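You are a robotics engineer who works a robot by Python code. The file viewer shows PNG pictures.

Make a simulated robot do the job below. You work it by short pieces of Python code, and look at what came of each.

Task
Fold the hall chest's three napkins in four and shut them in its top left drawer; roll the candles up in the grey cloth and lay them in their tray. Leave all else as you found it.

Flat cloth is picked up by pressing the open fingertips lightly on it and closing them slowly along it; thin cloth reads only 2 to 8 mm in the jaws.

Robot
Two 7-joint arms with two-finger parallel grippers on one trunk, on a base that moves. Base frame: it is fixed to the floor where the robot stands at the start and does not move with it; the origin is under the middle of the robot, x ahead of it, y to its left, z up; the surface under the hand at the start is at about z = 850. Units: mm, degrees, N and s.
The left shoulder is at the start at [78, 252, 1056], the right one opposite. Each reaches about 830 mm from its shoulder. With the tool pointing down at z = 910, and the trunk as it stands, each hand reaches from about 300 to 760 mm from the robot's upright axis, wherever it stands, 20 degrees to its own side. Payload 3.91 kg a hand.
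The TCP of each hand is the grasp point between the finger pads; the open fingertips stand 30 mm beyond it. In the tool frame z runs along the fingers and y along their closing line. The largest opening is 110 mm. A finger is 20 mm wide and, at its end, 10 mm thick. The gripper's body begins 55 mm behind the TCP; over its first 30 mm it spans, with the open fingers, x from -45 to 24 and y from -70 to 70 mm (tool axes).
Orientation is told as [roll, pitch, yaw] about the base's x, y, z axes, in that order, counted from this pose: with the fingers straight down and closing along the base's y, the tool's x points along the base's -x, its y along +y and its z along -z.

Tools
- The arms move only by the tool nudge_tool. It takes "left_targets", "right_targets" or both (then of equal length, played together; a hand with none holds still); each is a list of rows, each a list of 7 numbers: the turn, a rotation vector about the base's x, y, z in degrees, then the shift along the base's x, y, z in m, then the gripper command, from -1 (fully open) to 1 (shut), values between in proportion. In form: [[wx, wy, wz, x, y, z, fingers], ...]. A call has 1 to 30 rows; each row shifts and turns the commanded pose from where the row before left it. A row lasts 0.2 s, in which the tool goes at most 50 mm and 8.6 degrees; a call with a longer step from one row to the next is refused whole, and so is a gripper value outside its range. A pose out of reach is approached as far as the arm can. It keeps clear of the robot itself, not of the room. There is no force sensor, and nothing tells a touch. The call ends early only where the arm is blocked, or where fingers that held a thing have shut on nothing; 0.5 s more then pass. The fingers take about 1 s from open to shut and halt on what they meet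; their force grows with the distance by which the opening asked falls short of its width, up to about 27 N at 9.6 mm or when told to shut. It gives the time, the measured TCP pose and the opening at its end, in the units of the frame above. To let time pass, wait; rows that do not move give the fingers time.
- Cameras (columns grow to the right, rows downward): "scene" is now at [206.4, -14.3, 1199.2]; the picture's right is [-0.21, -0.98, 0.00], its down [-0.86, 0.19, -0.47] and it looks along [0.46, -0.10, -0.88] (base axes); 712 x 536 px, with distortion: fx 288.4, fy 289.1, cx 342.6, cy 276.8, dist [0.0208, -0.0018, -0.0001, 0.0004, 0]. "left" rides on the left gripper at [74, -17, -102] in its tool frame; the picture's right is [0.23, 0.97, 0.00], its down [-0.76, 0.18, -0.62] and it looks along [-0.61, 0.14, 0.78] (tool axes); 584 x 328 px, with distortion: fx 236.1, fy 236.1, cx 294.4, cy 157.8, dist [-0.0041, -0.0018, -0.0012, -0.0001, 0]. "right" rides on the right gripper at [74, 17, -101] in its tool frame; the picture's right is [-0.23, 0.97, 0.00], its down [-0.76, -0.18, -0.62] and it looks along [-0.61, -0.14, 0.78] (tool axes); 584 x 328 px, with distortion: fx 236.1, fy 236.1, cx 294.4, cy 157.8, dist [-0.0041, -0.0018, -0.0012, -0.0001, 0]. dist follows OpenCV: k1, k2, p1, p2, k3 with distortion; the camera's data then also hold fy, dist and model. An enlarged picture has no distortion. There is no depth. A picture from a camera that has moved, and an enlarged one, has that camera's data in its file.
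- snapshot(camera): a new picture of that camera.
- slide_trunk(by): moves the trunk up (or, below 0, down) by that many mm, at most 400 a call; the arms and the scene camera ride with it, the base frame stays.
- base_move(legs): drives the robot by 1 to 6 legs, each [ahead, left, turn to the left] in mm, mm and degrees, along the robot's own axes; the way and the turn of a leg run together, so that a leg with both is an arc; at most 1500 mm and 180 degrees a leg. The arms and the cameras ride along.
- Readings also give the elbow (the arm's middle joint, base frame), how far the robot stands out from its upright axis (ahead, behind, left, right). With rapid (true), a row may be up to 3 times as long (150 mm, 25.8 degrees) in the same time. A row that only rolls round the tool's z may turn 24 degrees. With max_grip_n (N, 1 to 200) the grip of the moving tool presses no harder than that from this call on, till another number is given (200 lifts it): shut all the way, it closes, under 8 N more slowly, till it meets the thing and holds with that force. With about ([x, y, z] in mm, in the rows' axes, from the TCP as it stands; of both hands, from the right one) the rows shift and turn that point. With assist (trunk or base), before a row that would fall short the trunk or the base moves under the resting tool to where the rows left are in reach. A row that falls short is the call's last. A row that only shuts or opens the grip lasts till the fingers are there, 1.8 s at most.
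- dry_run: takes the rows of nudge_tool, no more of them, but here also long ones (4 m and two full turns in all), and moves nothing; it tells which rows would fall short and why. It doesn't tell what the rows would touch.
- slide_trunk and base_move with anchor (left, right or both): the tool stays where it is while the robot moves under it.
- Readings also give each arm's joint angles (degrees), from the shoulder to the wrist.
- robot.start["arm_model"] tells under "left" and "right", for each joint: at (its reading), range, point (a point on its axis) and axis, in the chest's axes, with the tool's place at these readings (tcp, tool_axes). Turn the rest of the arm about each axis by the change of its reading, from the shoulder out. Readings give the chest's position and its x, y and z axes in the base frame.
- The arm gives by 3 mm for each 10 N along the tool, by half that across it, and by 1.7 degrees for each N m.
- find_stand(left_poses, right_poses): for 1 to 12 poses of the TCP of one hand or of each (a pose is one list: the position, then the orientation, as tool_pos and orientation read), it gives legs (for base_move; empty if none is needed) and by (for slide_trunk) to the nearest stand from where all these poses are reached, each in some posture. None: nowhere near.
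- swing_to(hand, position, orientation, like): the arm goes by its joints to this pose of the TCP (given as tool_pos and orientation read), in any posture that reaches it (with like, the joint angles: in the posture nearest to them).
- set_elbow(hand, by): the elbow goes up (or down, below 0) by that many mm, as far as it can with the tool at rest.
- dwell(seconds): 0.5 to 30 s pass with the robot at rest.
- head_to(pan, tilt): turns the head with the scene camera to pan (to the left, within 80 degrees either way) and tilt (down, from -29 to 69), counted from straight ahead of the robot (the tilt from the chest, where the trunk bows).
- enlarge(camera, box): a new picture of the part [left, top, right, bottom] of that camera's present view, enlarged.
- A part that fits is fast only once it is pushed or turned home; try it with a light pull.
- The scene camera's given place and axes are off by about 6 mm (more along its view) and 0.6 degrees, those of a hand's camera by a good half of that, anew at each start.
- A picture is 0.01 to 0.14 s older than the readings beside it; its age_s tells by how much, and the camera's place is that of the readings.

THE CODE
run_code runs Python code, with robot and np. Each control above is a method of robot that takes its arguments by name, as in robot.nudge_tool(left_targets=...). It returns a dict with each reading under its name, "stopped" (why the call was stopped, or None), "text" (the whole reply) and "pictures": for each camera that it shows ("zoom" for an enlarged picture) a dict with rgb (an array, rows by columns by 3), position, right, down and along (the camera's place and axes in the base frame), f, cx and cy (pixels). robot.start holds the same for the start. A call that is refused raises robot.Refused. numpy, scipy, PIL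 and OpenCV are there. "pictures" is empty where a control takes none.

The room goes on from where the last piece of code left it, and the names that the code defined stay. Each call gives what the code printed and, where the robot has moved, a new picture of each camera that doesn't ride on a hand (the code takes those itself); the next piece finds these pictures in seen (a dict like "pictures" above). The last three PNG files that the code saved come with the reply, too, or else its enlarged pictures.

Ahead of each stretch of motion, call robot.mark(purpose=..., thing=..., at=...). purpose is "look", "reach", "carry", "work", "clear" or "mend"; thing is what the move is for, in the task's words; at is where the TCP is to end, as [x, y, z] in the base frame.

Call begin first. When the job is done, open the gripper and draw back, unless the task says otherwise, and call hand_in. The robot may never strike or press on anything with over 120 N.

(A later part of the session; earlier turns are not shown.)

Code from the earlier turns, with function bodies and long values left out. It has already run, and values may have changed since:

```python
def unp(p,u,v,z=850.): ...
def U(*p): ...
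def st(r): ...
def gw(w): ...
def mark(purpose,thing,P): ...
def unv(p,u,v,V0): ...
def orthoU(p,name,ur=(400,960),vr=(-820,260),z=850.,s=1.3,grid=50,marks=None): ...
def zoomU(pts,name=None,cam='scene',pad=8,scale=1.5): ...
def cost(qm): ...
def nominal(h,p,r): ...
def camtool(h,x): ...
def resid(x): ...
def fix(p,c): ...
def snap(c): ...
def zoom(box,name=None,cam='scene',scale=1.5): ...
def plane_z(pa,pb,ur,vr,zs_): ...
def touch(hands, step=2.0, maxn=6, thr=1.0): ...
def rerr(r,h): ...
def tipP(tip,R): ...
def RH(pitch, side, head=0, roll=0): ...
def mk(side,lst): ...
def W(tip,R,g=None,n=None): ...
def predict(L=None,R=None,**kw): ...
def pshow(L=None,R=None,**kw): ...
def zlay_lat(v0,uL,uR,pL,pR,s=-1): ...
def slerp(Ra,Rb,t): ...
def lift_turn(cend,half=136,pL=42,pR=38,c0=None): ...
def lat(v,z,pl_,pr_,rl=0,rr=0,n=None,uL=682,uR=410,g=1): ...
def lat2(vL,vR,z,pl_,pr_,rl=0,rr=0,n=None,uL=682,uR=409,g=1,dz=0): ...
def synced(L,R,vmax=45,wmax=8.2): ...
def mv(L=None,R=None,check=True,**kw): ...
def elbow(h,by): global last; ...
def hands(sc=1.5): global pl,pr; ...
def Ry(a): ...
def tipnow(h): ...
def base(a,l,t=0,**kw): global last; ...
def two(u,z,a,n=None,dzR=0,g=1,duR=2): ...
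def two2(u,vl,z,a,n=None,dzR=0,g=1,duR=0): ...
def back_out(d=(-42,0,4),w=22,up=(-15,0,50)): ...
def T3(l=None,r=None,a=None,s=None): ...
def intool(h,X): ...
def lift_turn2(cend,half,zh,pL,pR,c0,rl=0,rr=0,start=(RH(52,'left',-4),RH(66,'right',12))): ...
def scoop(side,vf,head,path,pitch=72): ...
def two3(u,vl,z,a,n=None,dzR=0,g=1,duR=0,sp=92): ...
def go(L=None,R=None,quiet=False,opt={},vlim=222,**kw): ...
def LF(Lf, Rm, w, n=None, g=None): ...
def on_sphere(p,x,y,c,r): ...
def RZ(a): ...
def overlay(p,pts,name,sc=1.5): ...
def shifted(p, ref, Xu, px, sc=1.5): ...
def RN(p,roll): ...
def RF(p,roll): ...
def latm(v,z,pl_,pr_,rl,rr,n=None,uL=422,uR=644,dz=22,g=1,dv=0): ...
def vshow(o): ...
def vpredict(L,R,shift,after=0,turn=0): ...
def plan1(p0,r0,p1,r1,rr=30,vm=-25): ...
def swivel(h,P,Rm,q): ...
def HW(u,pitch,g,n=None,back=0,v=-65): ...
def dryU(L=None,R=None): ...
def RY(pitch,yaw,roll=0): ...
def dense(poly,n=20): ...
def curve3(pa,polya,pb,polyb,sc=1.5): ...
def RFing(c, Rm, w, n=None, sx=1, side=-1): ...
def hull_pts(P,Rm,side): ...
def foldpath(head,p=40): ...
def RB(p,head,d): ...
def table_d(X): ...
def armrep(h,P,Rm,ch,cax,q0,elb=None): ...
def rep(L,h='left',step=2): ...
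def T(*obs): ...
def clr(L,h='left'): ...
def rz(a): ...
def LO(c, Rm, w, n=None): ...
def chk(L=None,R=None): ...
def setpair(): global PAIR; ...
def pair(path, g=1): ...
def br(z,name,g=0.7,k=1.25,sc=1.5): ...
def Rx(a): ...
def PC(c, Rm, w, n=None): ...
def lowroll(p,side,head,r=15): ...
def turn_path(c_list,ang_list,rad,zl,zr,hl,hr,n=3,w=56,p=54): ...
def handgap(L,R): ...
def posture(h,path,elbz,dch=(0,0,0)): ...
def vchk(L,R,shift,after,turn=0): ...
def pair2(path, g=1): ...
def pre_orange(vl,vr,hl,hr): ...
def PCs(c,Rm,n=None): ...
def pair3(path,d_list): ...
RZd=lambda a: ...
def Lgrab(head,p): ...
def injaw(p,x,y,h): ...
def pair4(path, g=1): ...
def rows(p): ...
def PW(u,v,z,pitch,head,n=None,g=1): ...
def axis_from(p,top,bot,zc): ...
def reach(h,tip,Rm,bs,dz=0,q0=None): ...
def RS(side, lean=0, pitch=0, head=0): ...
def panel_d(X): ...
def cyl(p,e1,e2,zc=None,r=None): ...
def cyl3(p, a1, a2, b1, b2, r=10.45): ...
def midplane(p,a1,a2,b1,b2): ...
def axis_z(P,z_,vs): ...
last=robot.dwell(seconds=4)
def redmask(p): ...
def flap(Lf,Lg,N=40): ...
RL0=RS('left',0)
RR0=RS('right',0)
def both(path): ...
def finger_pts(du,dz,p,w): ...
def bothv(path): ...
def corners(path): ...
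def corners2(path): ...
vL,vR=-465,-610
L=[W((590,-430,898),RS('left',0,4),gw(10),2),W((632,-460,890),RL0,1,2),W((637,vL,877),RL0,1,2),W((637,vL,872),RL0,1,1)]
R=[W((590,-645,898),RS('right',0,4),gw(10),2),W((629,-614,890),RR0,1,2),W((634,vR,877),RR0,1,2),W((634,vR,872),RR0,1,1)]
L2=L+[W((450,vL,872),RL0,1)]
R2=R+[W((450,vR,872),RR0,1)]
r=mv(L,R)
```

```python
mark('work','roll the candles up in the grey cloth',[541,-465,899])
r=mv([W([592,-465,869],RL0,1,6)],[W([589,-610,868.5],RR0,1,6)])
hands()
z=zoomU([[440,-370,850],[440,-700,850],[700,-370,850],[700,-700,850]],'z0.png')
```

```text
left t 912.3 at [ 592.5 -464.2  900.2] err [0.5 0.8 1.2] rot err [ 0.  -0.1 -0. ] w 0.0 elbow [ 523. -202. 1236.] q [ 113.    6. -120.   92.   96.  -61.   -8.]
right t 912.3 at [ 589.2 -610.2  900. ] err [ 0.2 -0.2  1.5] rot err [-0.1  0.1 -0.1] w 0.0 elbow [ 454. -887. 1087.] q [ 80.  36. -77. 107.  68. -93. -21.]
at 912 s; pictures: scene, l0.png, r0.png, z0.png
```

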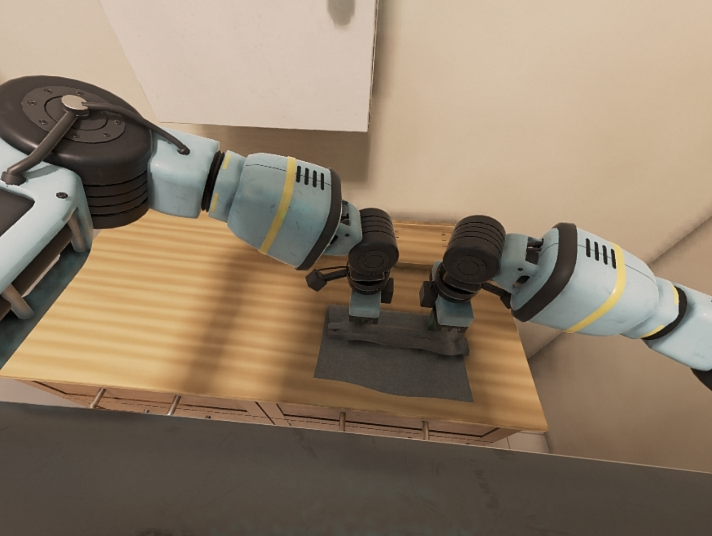

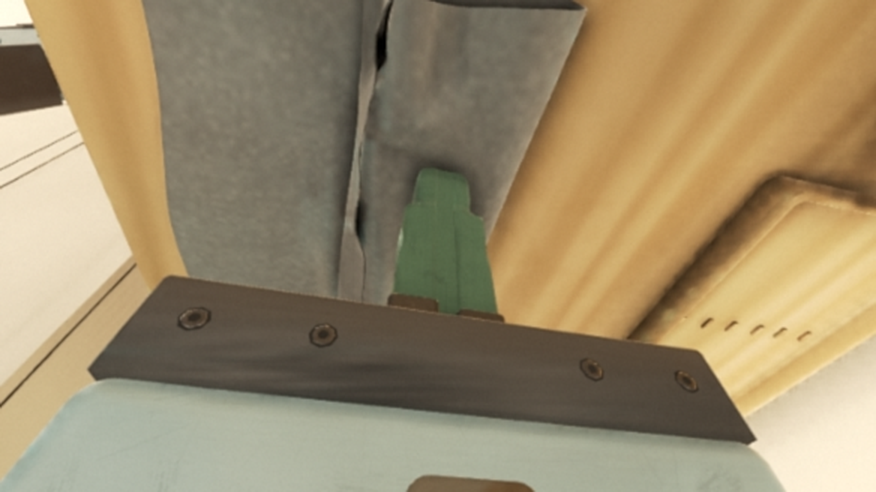

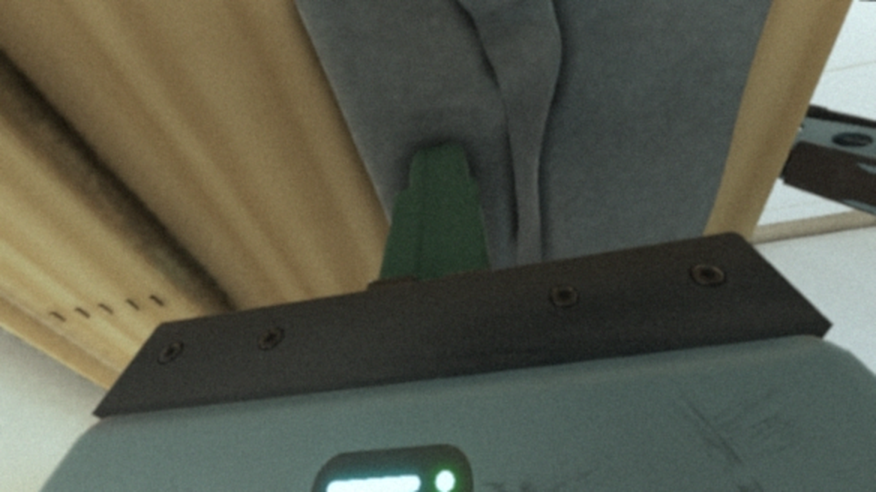

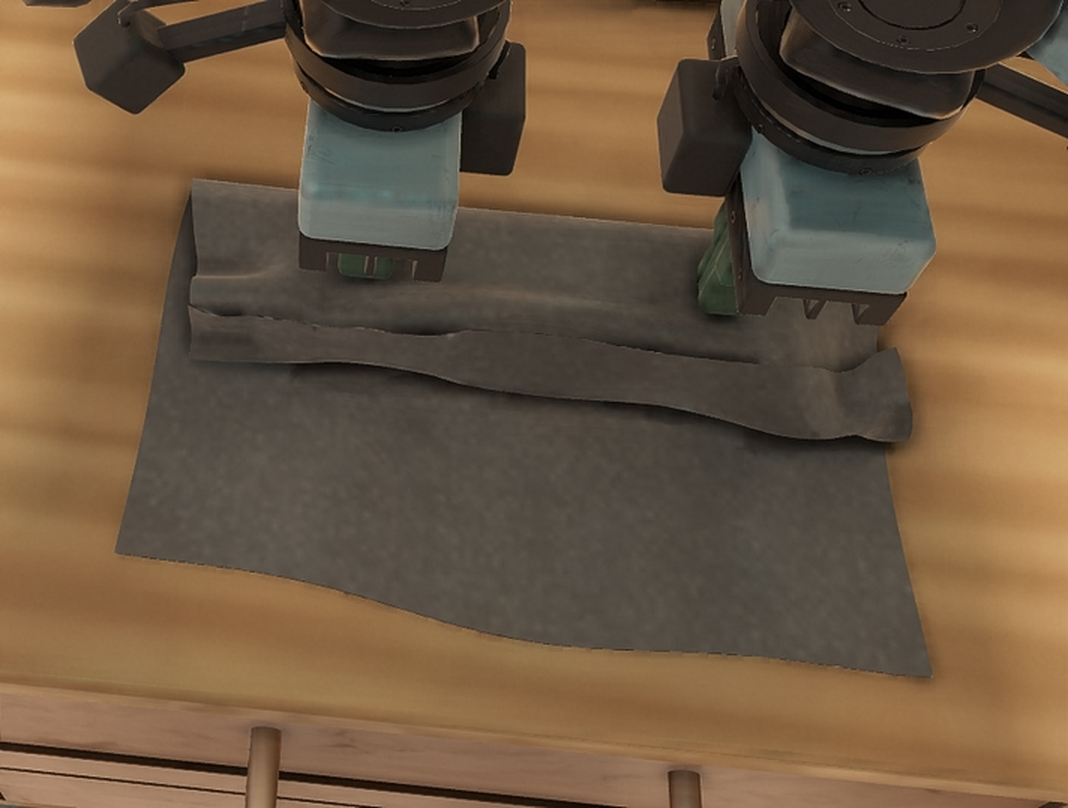

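```python
r=mv([W([552,-465,869],RL0,1,6)],[W([549,-610,868.7],RR0,1,6)])
hands()
z=zoomU([[440,-370,850],[440,-700,850],[700,-370,850],[700,-700,850]],'z0.png')
```

```text
left t 913.8 at [ 553.3 -464.6  901. ] err [1.3 0.4 2. ] rot err [-0.1 -0.1  0. ] w 0.0 elbow [ 523. -197. 1242.] q [ 114.    7. -120.  100.   92.  -60.   -0.]
right t 913.8 at [ 549.8 -610.4  900.2] err [ 0.8 -0.4  1.5] rot err [-0.1 -0.1 -0.1] w 0.0 elbow [ 442. -899. 1081.] q [ 78.  38. -78. 116.  66. -94. -15.]
at 914 s; pictures: scene, l0.png, r0.png, z0.png
```

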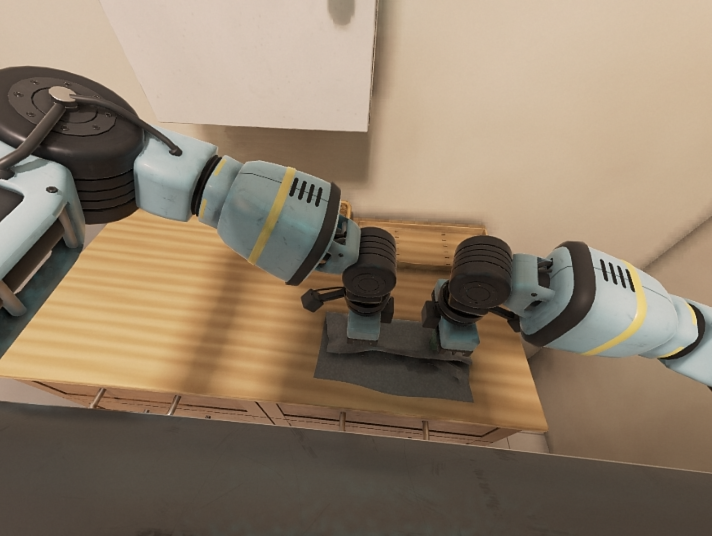

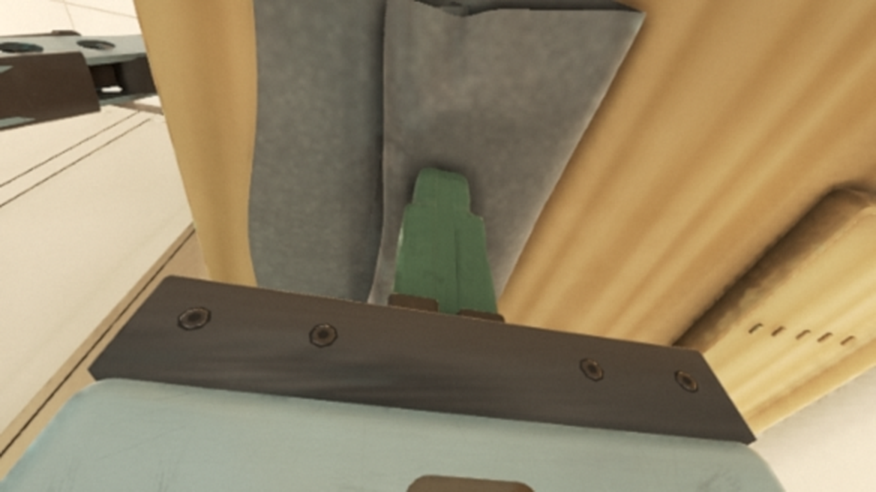

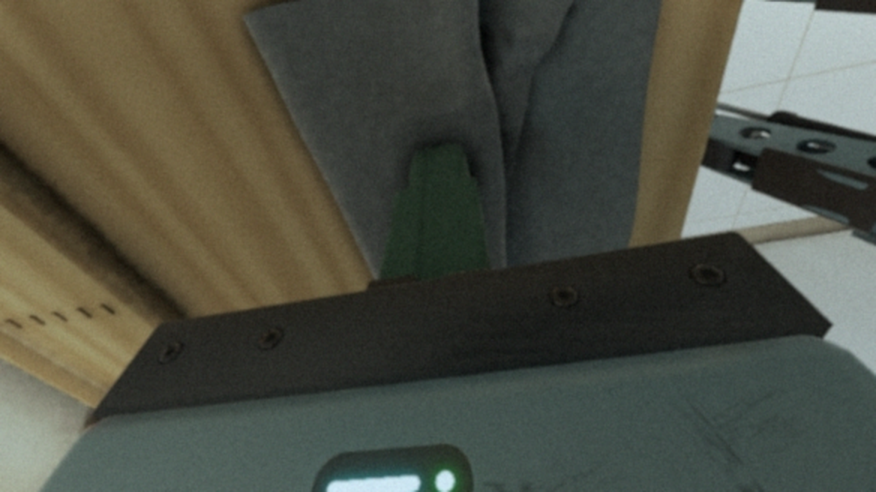

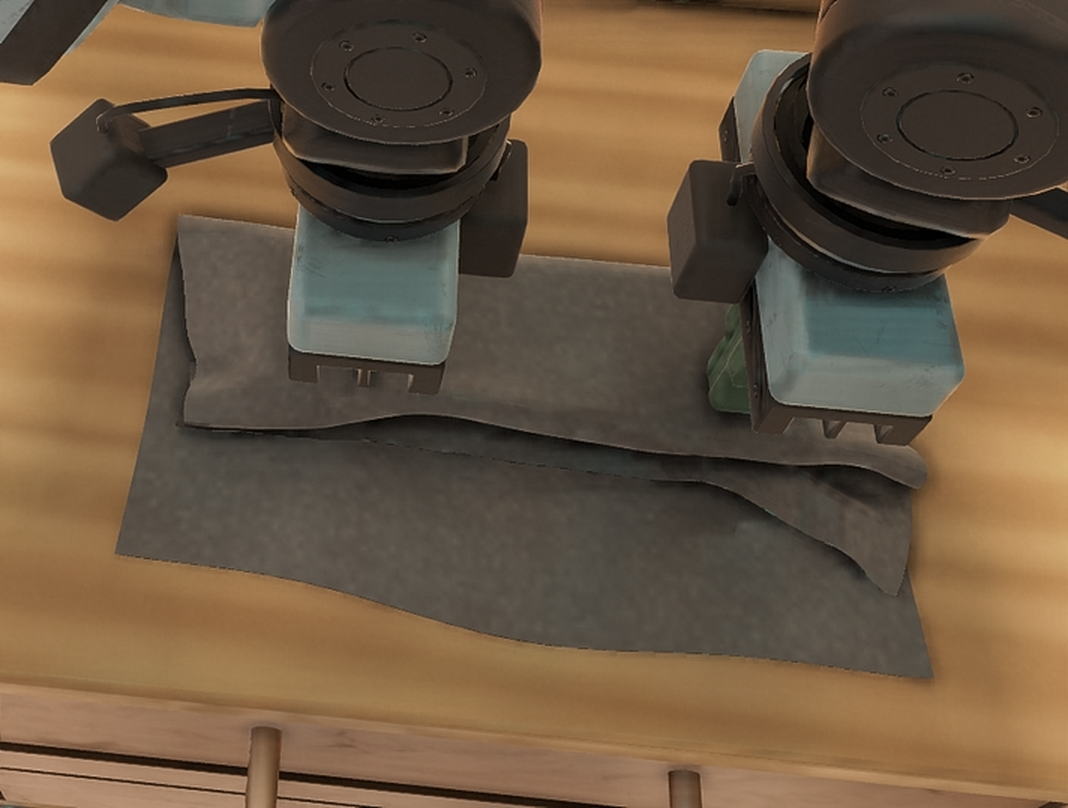

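```python
for nm,(x,y,zz) in dict(farL=(180,215,868),farM=(550,257,866),farR=(660,265,866),noseL=(185,427,858),noseM=(430,415,866),noseM2=(650,453,866),noseR=(920,485,862),edgeM=(450,448,850),edgeM2=(700,483,851),cornerR=(895,595,850),tailL=(117,552,849),tailM=(550,648,849),tailR=(932,677,849)).items():
    print(nm,U(unp(z,x/1.5,y/1.5,zz)).round(1))
zl=zoom([140,0,440,190],'zl.png','left'); zr=zoom([160,0,460,190],'zr.png','right')
p=snap('scene'); orthoU(z,'o.png',(420,700),(-720,-360),z=852.,s=2.6,grid=20)
```

```text
farL [ 608.2 -395.4  868. ]
farM [ 604.1 -544.3  866. ]
farR [ 604.6 -587.6  866. ]
noseL [ 522.9 -408.   858. ]
noseM [ 532.8 -498.5  866. ]
noseM2 [ 525.7 -578.6  866. ]
noseR [ 524.5 -676.   862. ]
edgeM [ 527.5 -507.5  850. ]
edgeM2 [ 522.3 -599.7  851. ]
cornerR [ 488.  -665.2  850. ]
tailL [ 477.3 -388.8  849. ]
tailM [ 458.6 -543.4  849. ]
tailR [ 461.4 -673.6  849. ]
at 914 s; pictures: zl.png, zr.png, o.png
```

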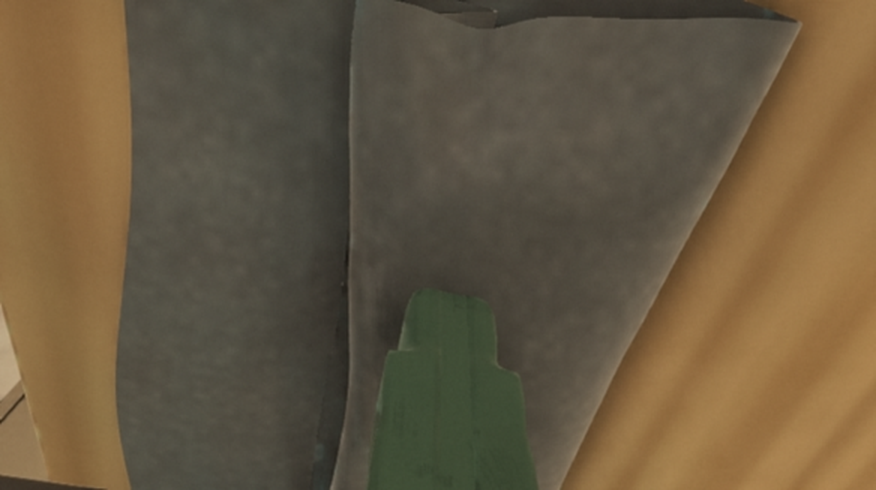

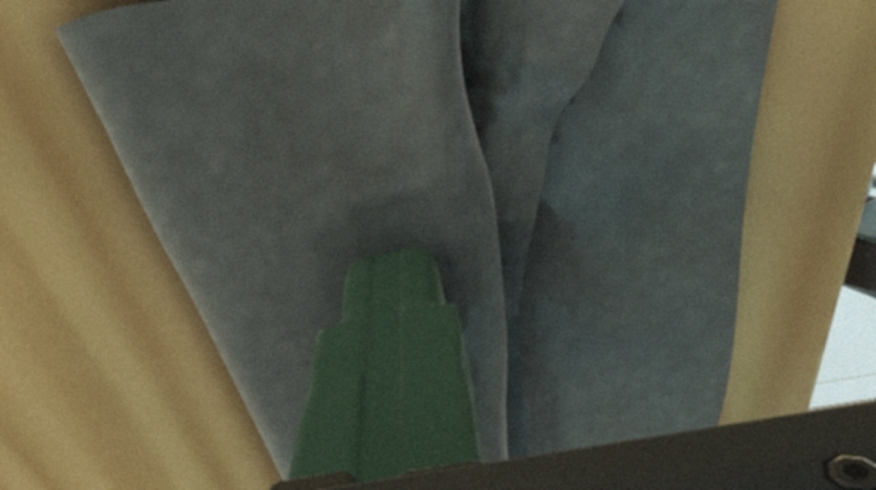

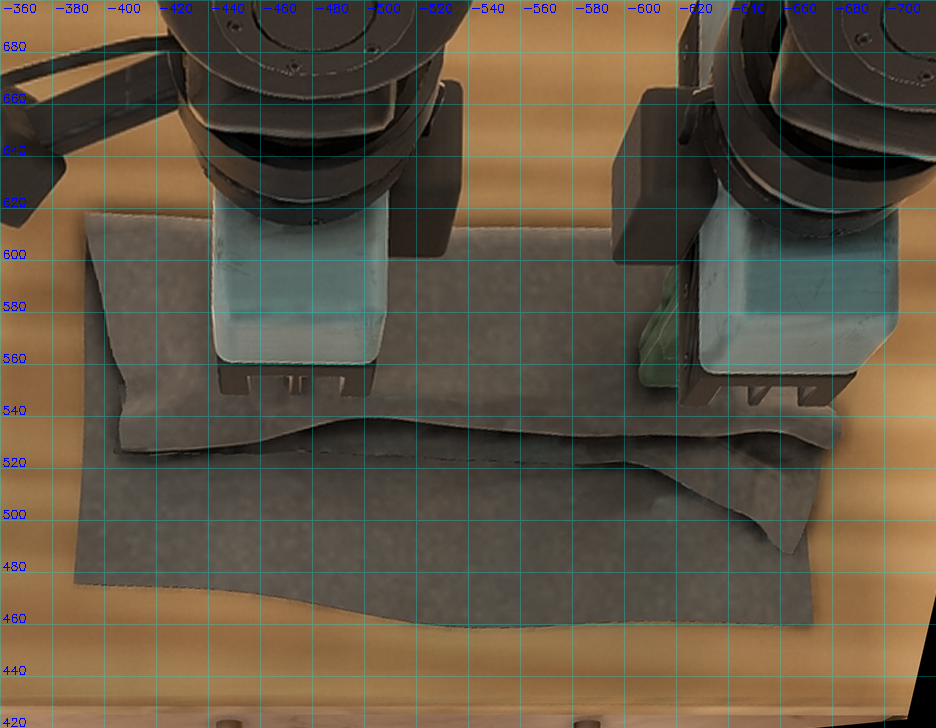

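```python
mark('mend','grey cloth: unfold its hem by rolling back',[585,-465,899])
def stroke(u0,u1,zl_,zr_,up=True,n=None,ufrom=None,zup=882):
    Lw=[];Rw=[]
    if up:
        a=tipnow('left');b=tipnow('right')
        Lw+=[W([a[0],-465,zup-2],RL0,1,1),W([u0,-465,zup],RL0,1,max(1,int(np.ceil(abs(u0-a[0])/30)))),W([u0,-465,zl_+4],RL0,1,1),W([u0,-465,zl_],RL0,1,1)]
        Rw+=[W([b[0],-610,zup-2],RR0,1,1),W([u0-3,-610,zup],RR0,1,max(1,int(np.ceil(abs(u0-a[0])/30)))),W([u0-3,-610,zr_+4],RR0,1,1),W([u0-3,-610,zr_],RR0,1,1)]
    n=n or int(np.ceil(abs(u1-u0)/9))
    Lw+=[W([u1,-465,zl_],RL0,1,n)];Rw+=[W([u1-3,-610,zr_],RR0,1,n)]
    return Lw,Rw
L,R=stroke(540,584,869.3,868.8)
r=mv(L,R)
hands()
z=zoomU([[440,-370,850],[440,-700,850],[700,-370,850],[700,-700,850]],'z0.png')
```

```text
left t 916.0 at [ 585.1 -464.6  900.2] err [1.1 0.4 0.9] rot err [ 0.  0. -0.] w 0.0 elbow [ 524. -198. 1235.] q [ 113.    7. -119.   93.   95.  -61.   -7.]
right t 916.0 at [ 582.1 -610.1  900. ] err [ 1.1 -0.1  1.2] rot err [-0.1  0.2 -0.1] w 0.0 elbow [ 452. -889. 1087.] q [ 80.  36. -78. 109.  68. -93. -20.]
at 916 s; pictures: scene, l0.png, r0.png, z0.png
```

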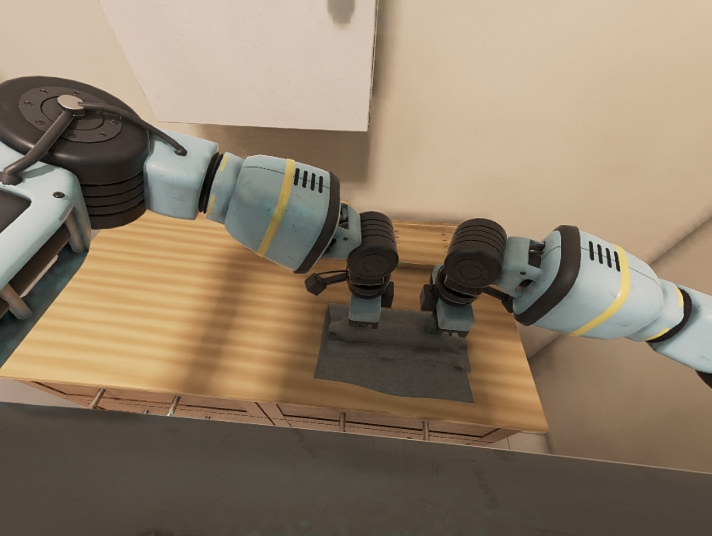

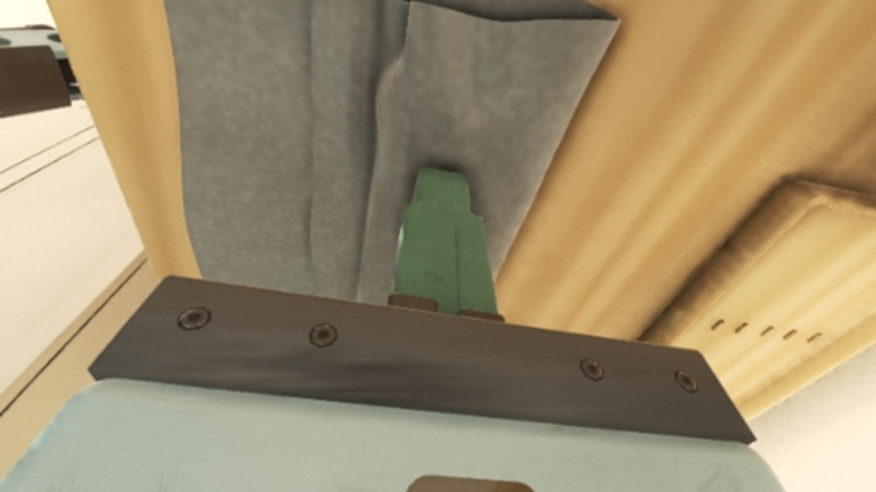

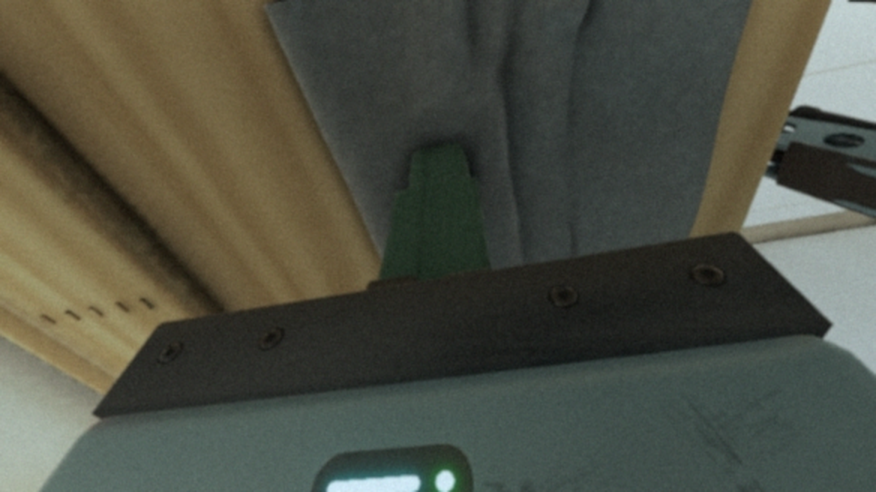

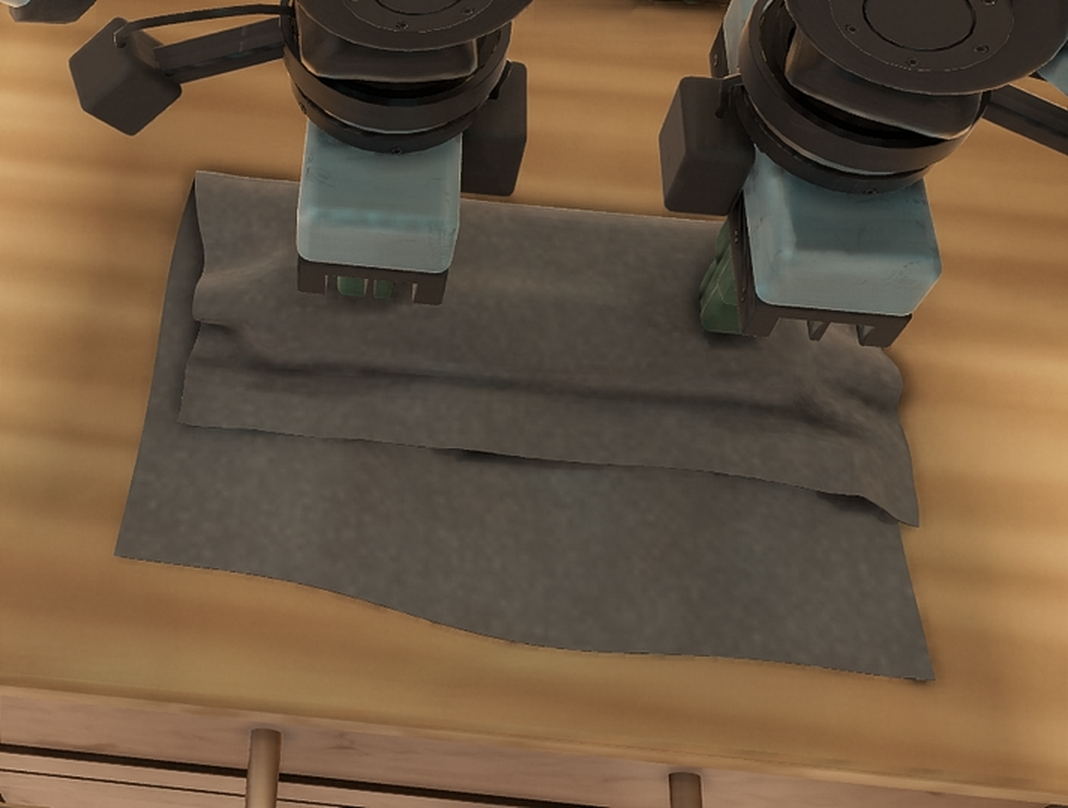

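```python
L,R=stroke(562,612,869.3,868.8)
r=mv(L,R)
hands()
z=zoomU([[440,-370,850],[440,-700,850],[700,-370,850],[700,-700,850]],'z0.png')
```

```text
left t 918.4 at [ 613.3 -464.6  900.4] err [1.3 0.4 1.1] rot err [-0.1 -0.1  0. ] w 0.0 elbow [ 524. -204. 1230.] q [ 113.    6. -119.   87.   98.  -62.  -13.]
right t 918.4 at [ 609.6 -610.9  899.6] err [ 0.6 -0.9  0.8] rot err [-0.1  0.1 -0.1] w 0.0 elbow [ 460. -880. 1089.] q [ 81.  34. -77. 103.  68. -92. -24.]
at 918 s; pictures: scene, l0.png, r0.png, z0.png
```

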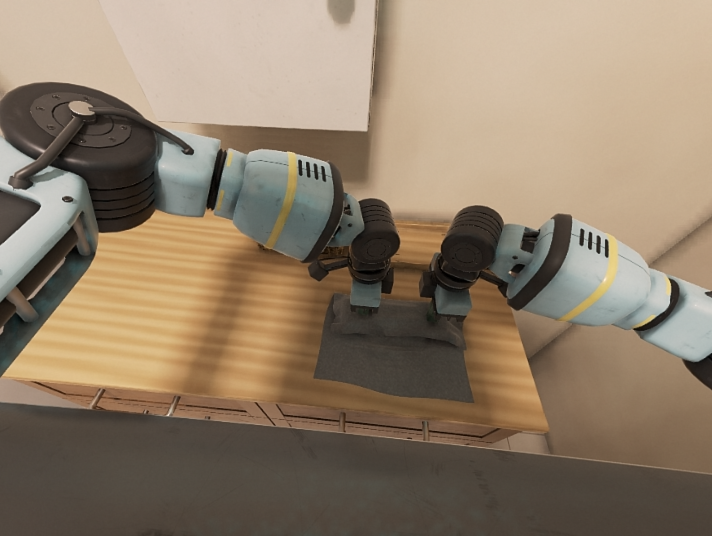

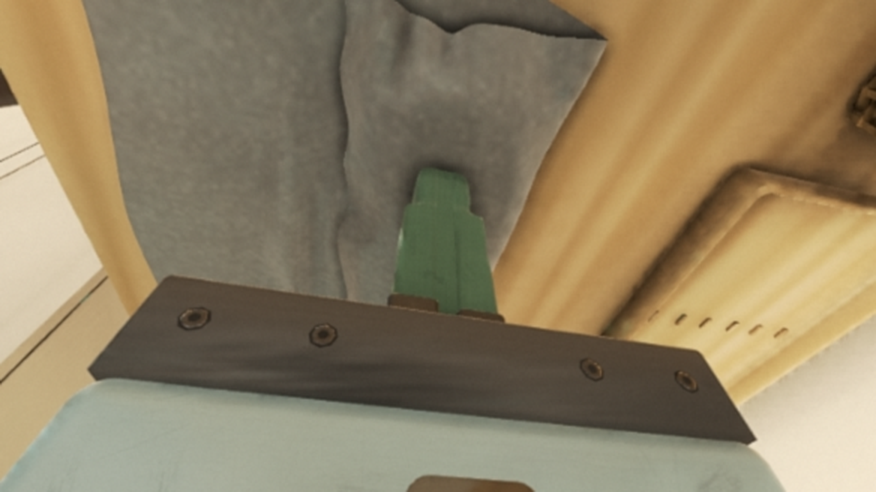

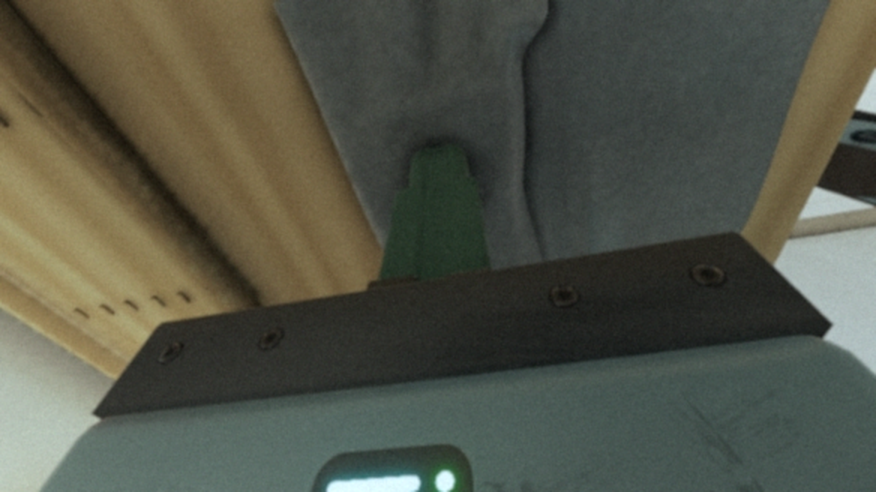

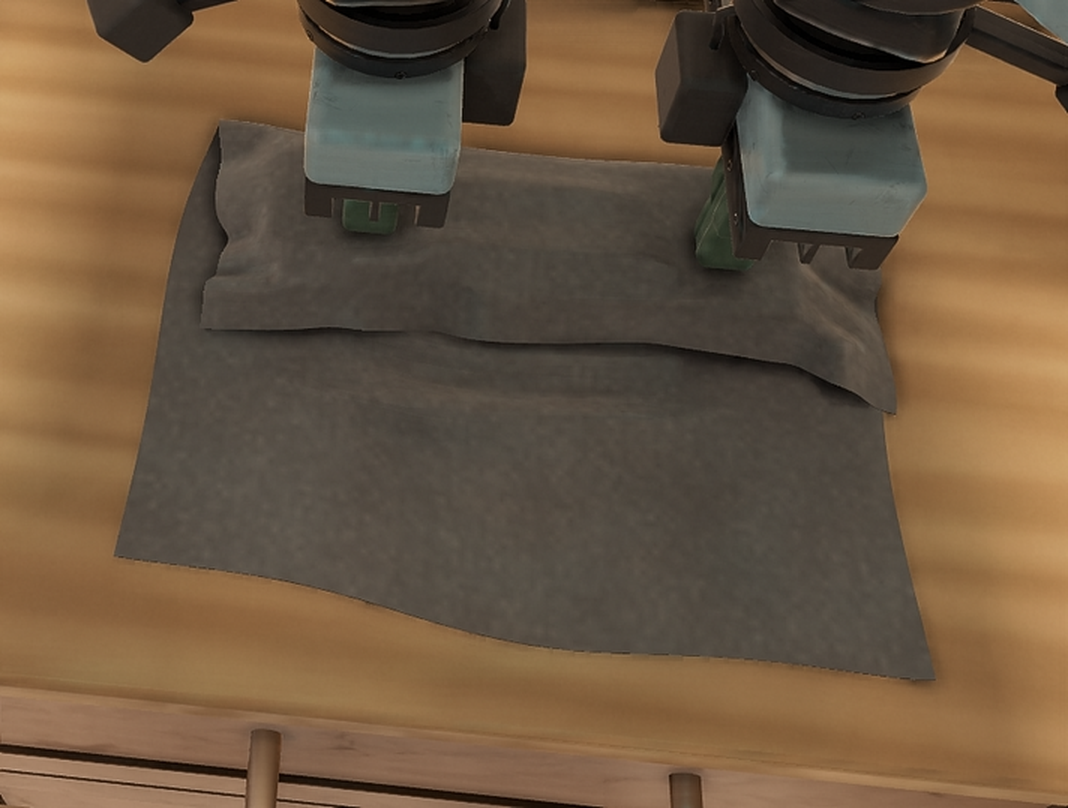

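```python
mark('work','roll the candles up in the grey cloth',[560,-465,899])
L,R=stroke(612,562,869.3,868.6,up=False,n=7)
r=mv(L,R)
hands()
z=zoomU([[440,-370,850],[440,-700,850],[700,-370,850],[700,-700,850]],'z0.png')
```

```text
left t 920.3 at [ 562.9 -464.4  900.5] err [0.9 0.6 1.2] rot err [-0.2 -0.2  0. ] w 0.0 elbow [ 524. -199. 1243.] q [ 115.    7. -120.   98.   94.  -60.   -2.]
right t 920.3 at [ 559.8 -609.9  899.7] err [0.8 0.1 1.1] rot err [-0.1  0.  -0.1] w 0.0 elbow [ 447. -897. 1085.] q [ 79.  38. -78. 114.  67. -93. -16.]
at 921 s; pictures: scene, l0.png, r0.png, z0.png
```

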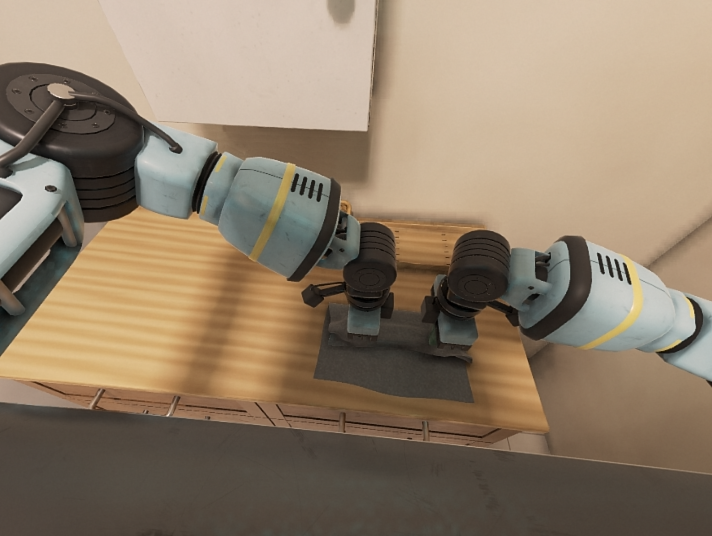

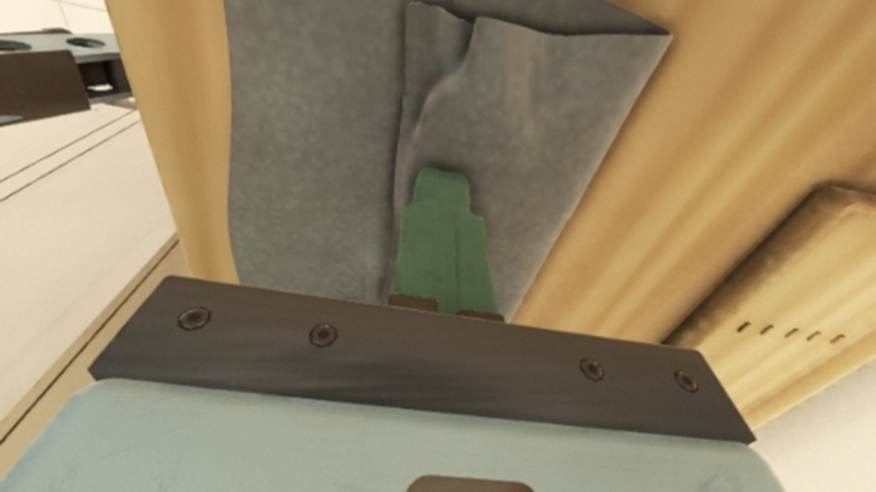

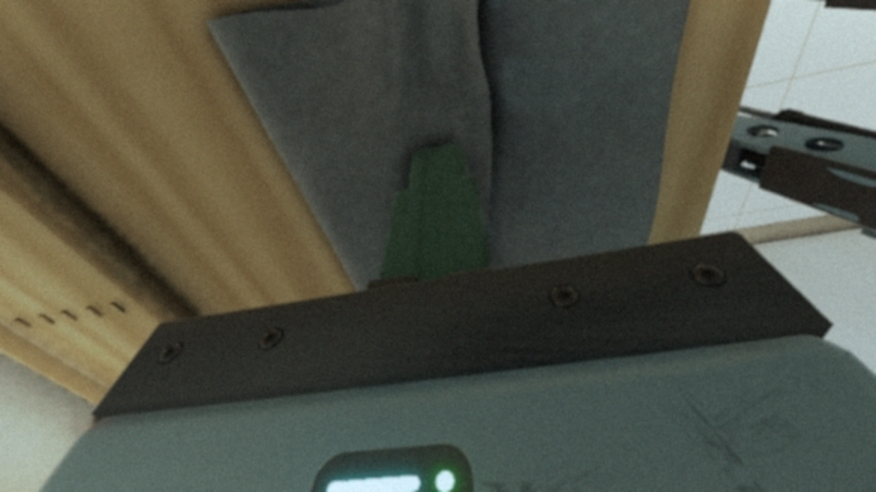

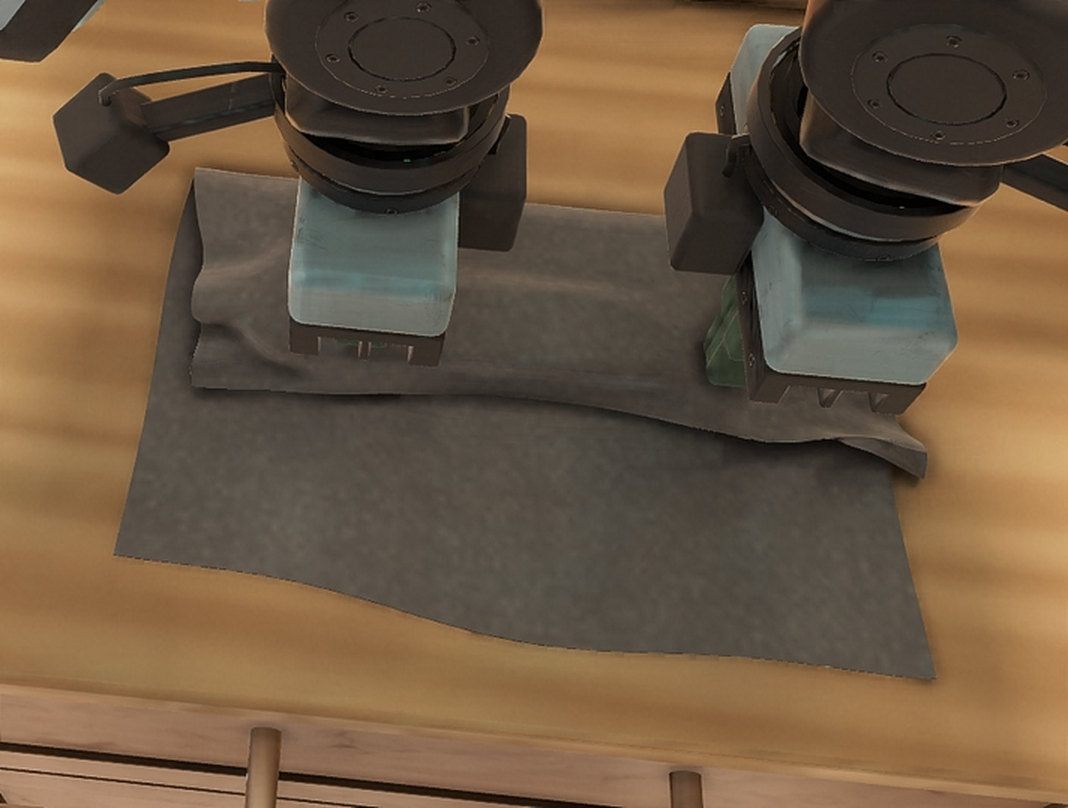

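```python
print(U(unp(z,550/1.5,206/1.5,866)).round(1))
mark('work','roll the candles up in the grey cloth',[520,-465,900])
L,R=stroke(619,522,869.5,868.9,zup=883)
r=mv(L,R)
hands()
z=zoomU([[420,-370,850],[420,-700,850],[660,-370,850],[660,-700,850]],'z0.png')
```

```text
[ 627.  -544.5  866. ]
left t 924.3 at [ 522.7 -464.6  900.9] err [0.7 0.4 1.4] rot err [-0.2 -0.2  0. ] w 0.0 elbow [ 523. -200. 1250.] q [ 116.    6. -121.  106.   90.  -58.    7.]
right t 924.3 at [ 519.  -610.1  900.4] err [-0.  -0.1  1.5] rot err [-0.1 -0.1 -0.1] w 0.0 elbow [ 437. -906. 1081.] q [ 77.  40. -79. 122.  66. -94. -10.]
at 924 s; pictures: scene, l0.png, r0.png, z0.png
```

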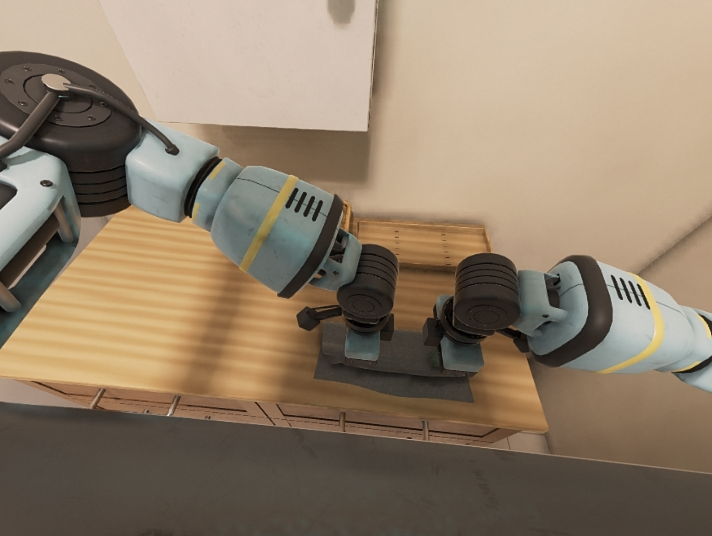

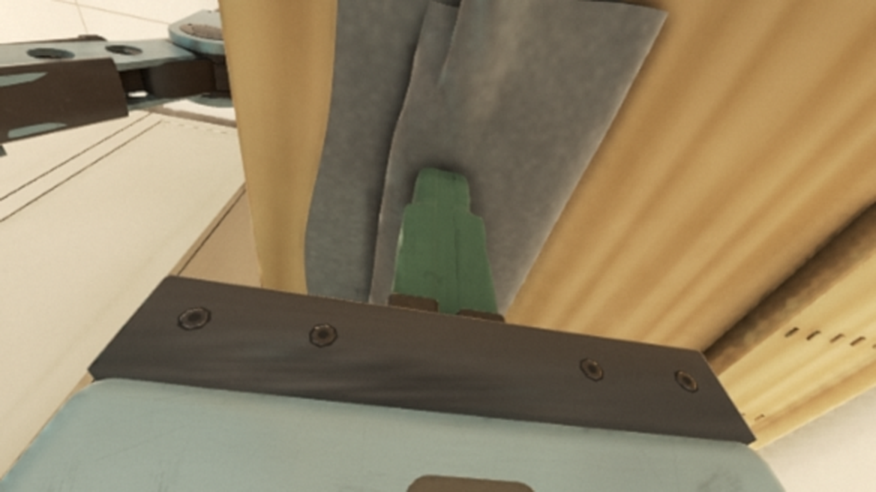

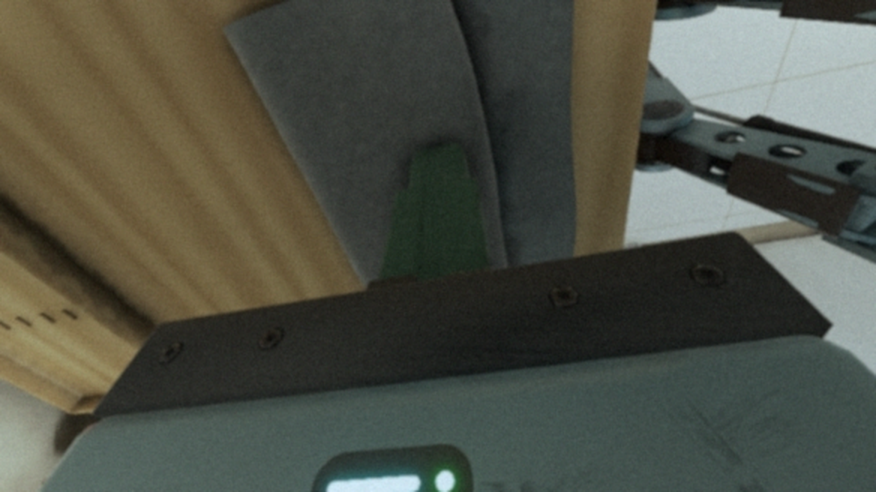

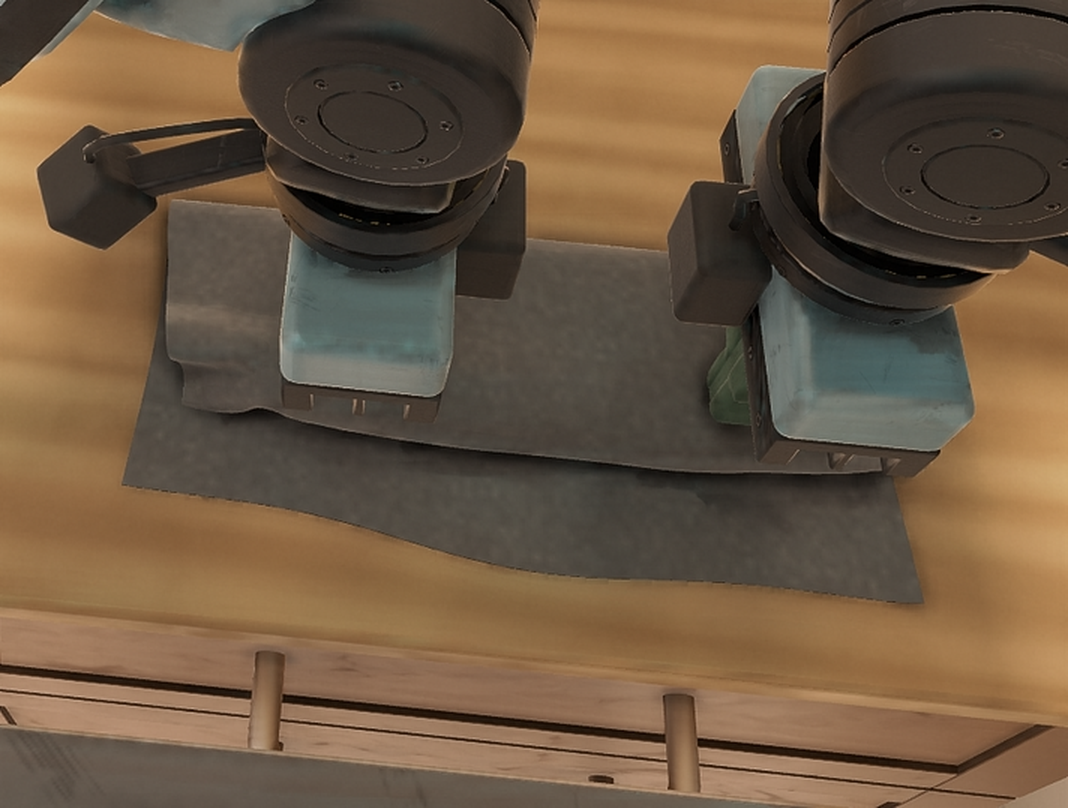

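```python
print(U(unp(z,600/1.5,245/1.5,866)).round(1),U(unp(z,600/1.5,463/1.5,864)).round(1),U(unp(z,600/1.5,578/1.5,849)).round(1))
mark('work','roll the candles up in the grey cloth',[468,-465,900])
L,R=stroke(571,468,870.0,869.4,zup=884)
chk(L,R)
r=mv(L,R)
hands()
z=zoomU([[400,-370,850],[400,-700,850],[620,-370,850],[620,-700,850]],'z0.png')
```

```text
[ 581.7 -564.3  866. ] [ 494.8 -560.7  864. ] [ 459.1 -561.8  849. ]
left err 0.0 fore-panel 343 wrist-table/panel [186. 265.] hull panel 185.0 table 106.0 low v None | elbow v -209.0 -197.0 end [ 522. -209. 1254.] q2 5.0 q4 115.0 q6 -61.0 -58.0 q7 -4.0 18.0
right err 0.0 fore-panel 309 wrist-table/panel [185. 264.] hull panel 184.0 table 105.0 low v None | elbow v -915.0 -895.0 end [ 424. -915. 1072.] q2 37.0 q4 132.0 q6 -96.0 -93.0 q7 -18.0 -3.0
left t 928.0 at [ 469.3 -464.3  901.3] err [1.3 0.7 1.3] rot err [-0.1 -0.2  0. ] w 0.0 elbow [ 521. -208. 1254.] q [ 117.    5. -122.  115.   85.  -58.   18.]
right t 928.0 at [ 465.8 -610.3  900.3] err [ 0.8 -0.3  0.9] rot err [-0.1 -0.2  0. ] w 0.0 elbow [ 424. -915. 1072.] q [ 74.  42. -81. 132.  63. -96.  -3.]
at 928 s; pictures: scene, l0.png, r0.png, z0.png
```

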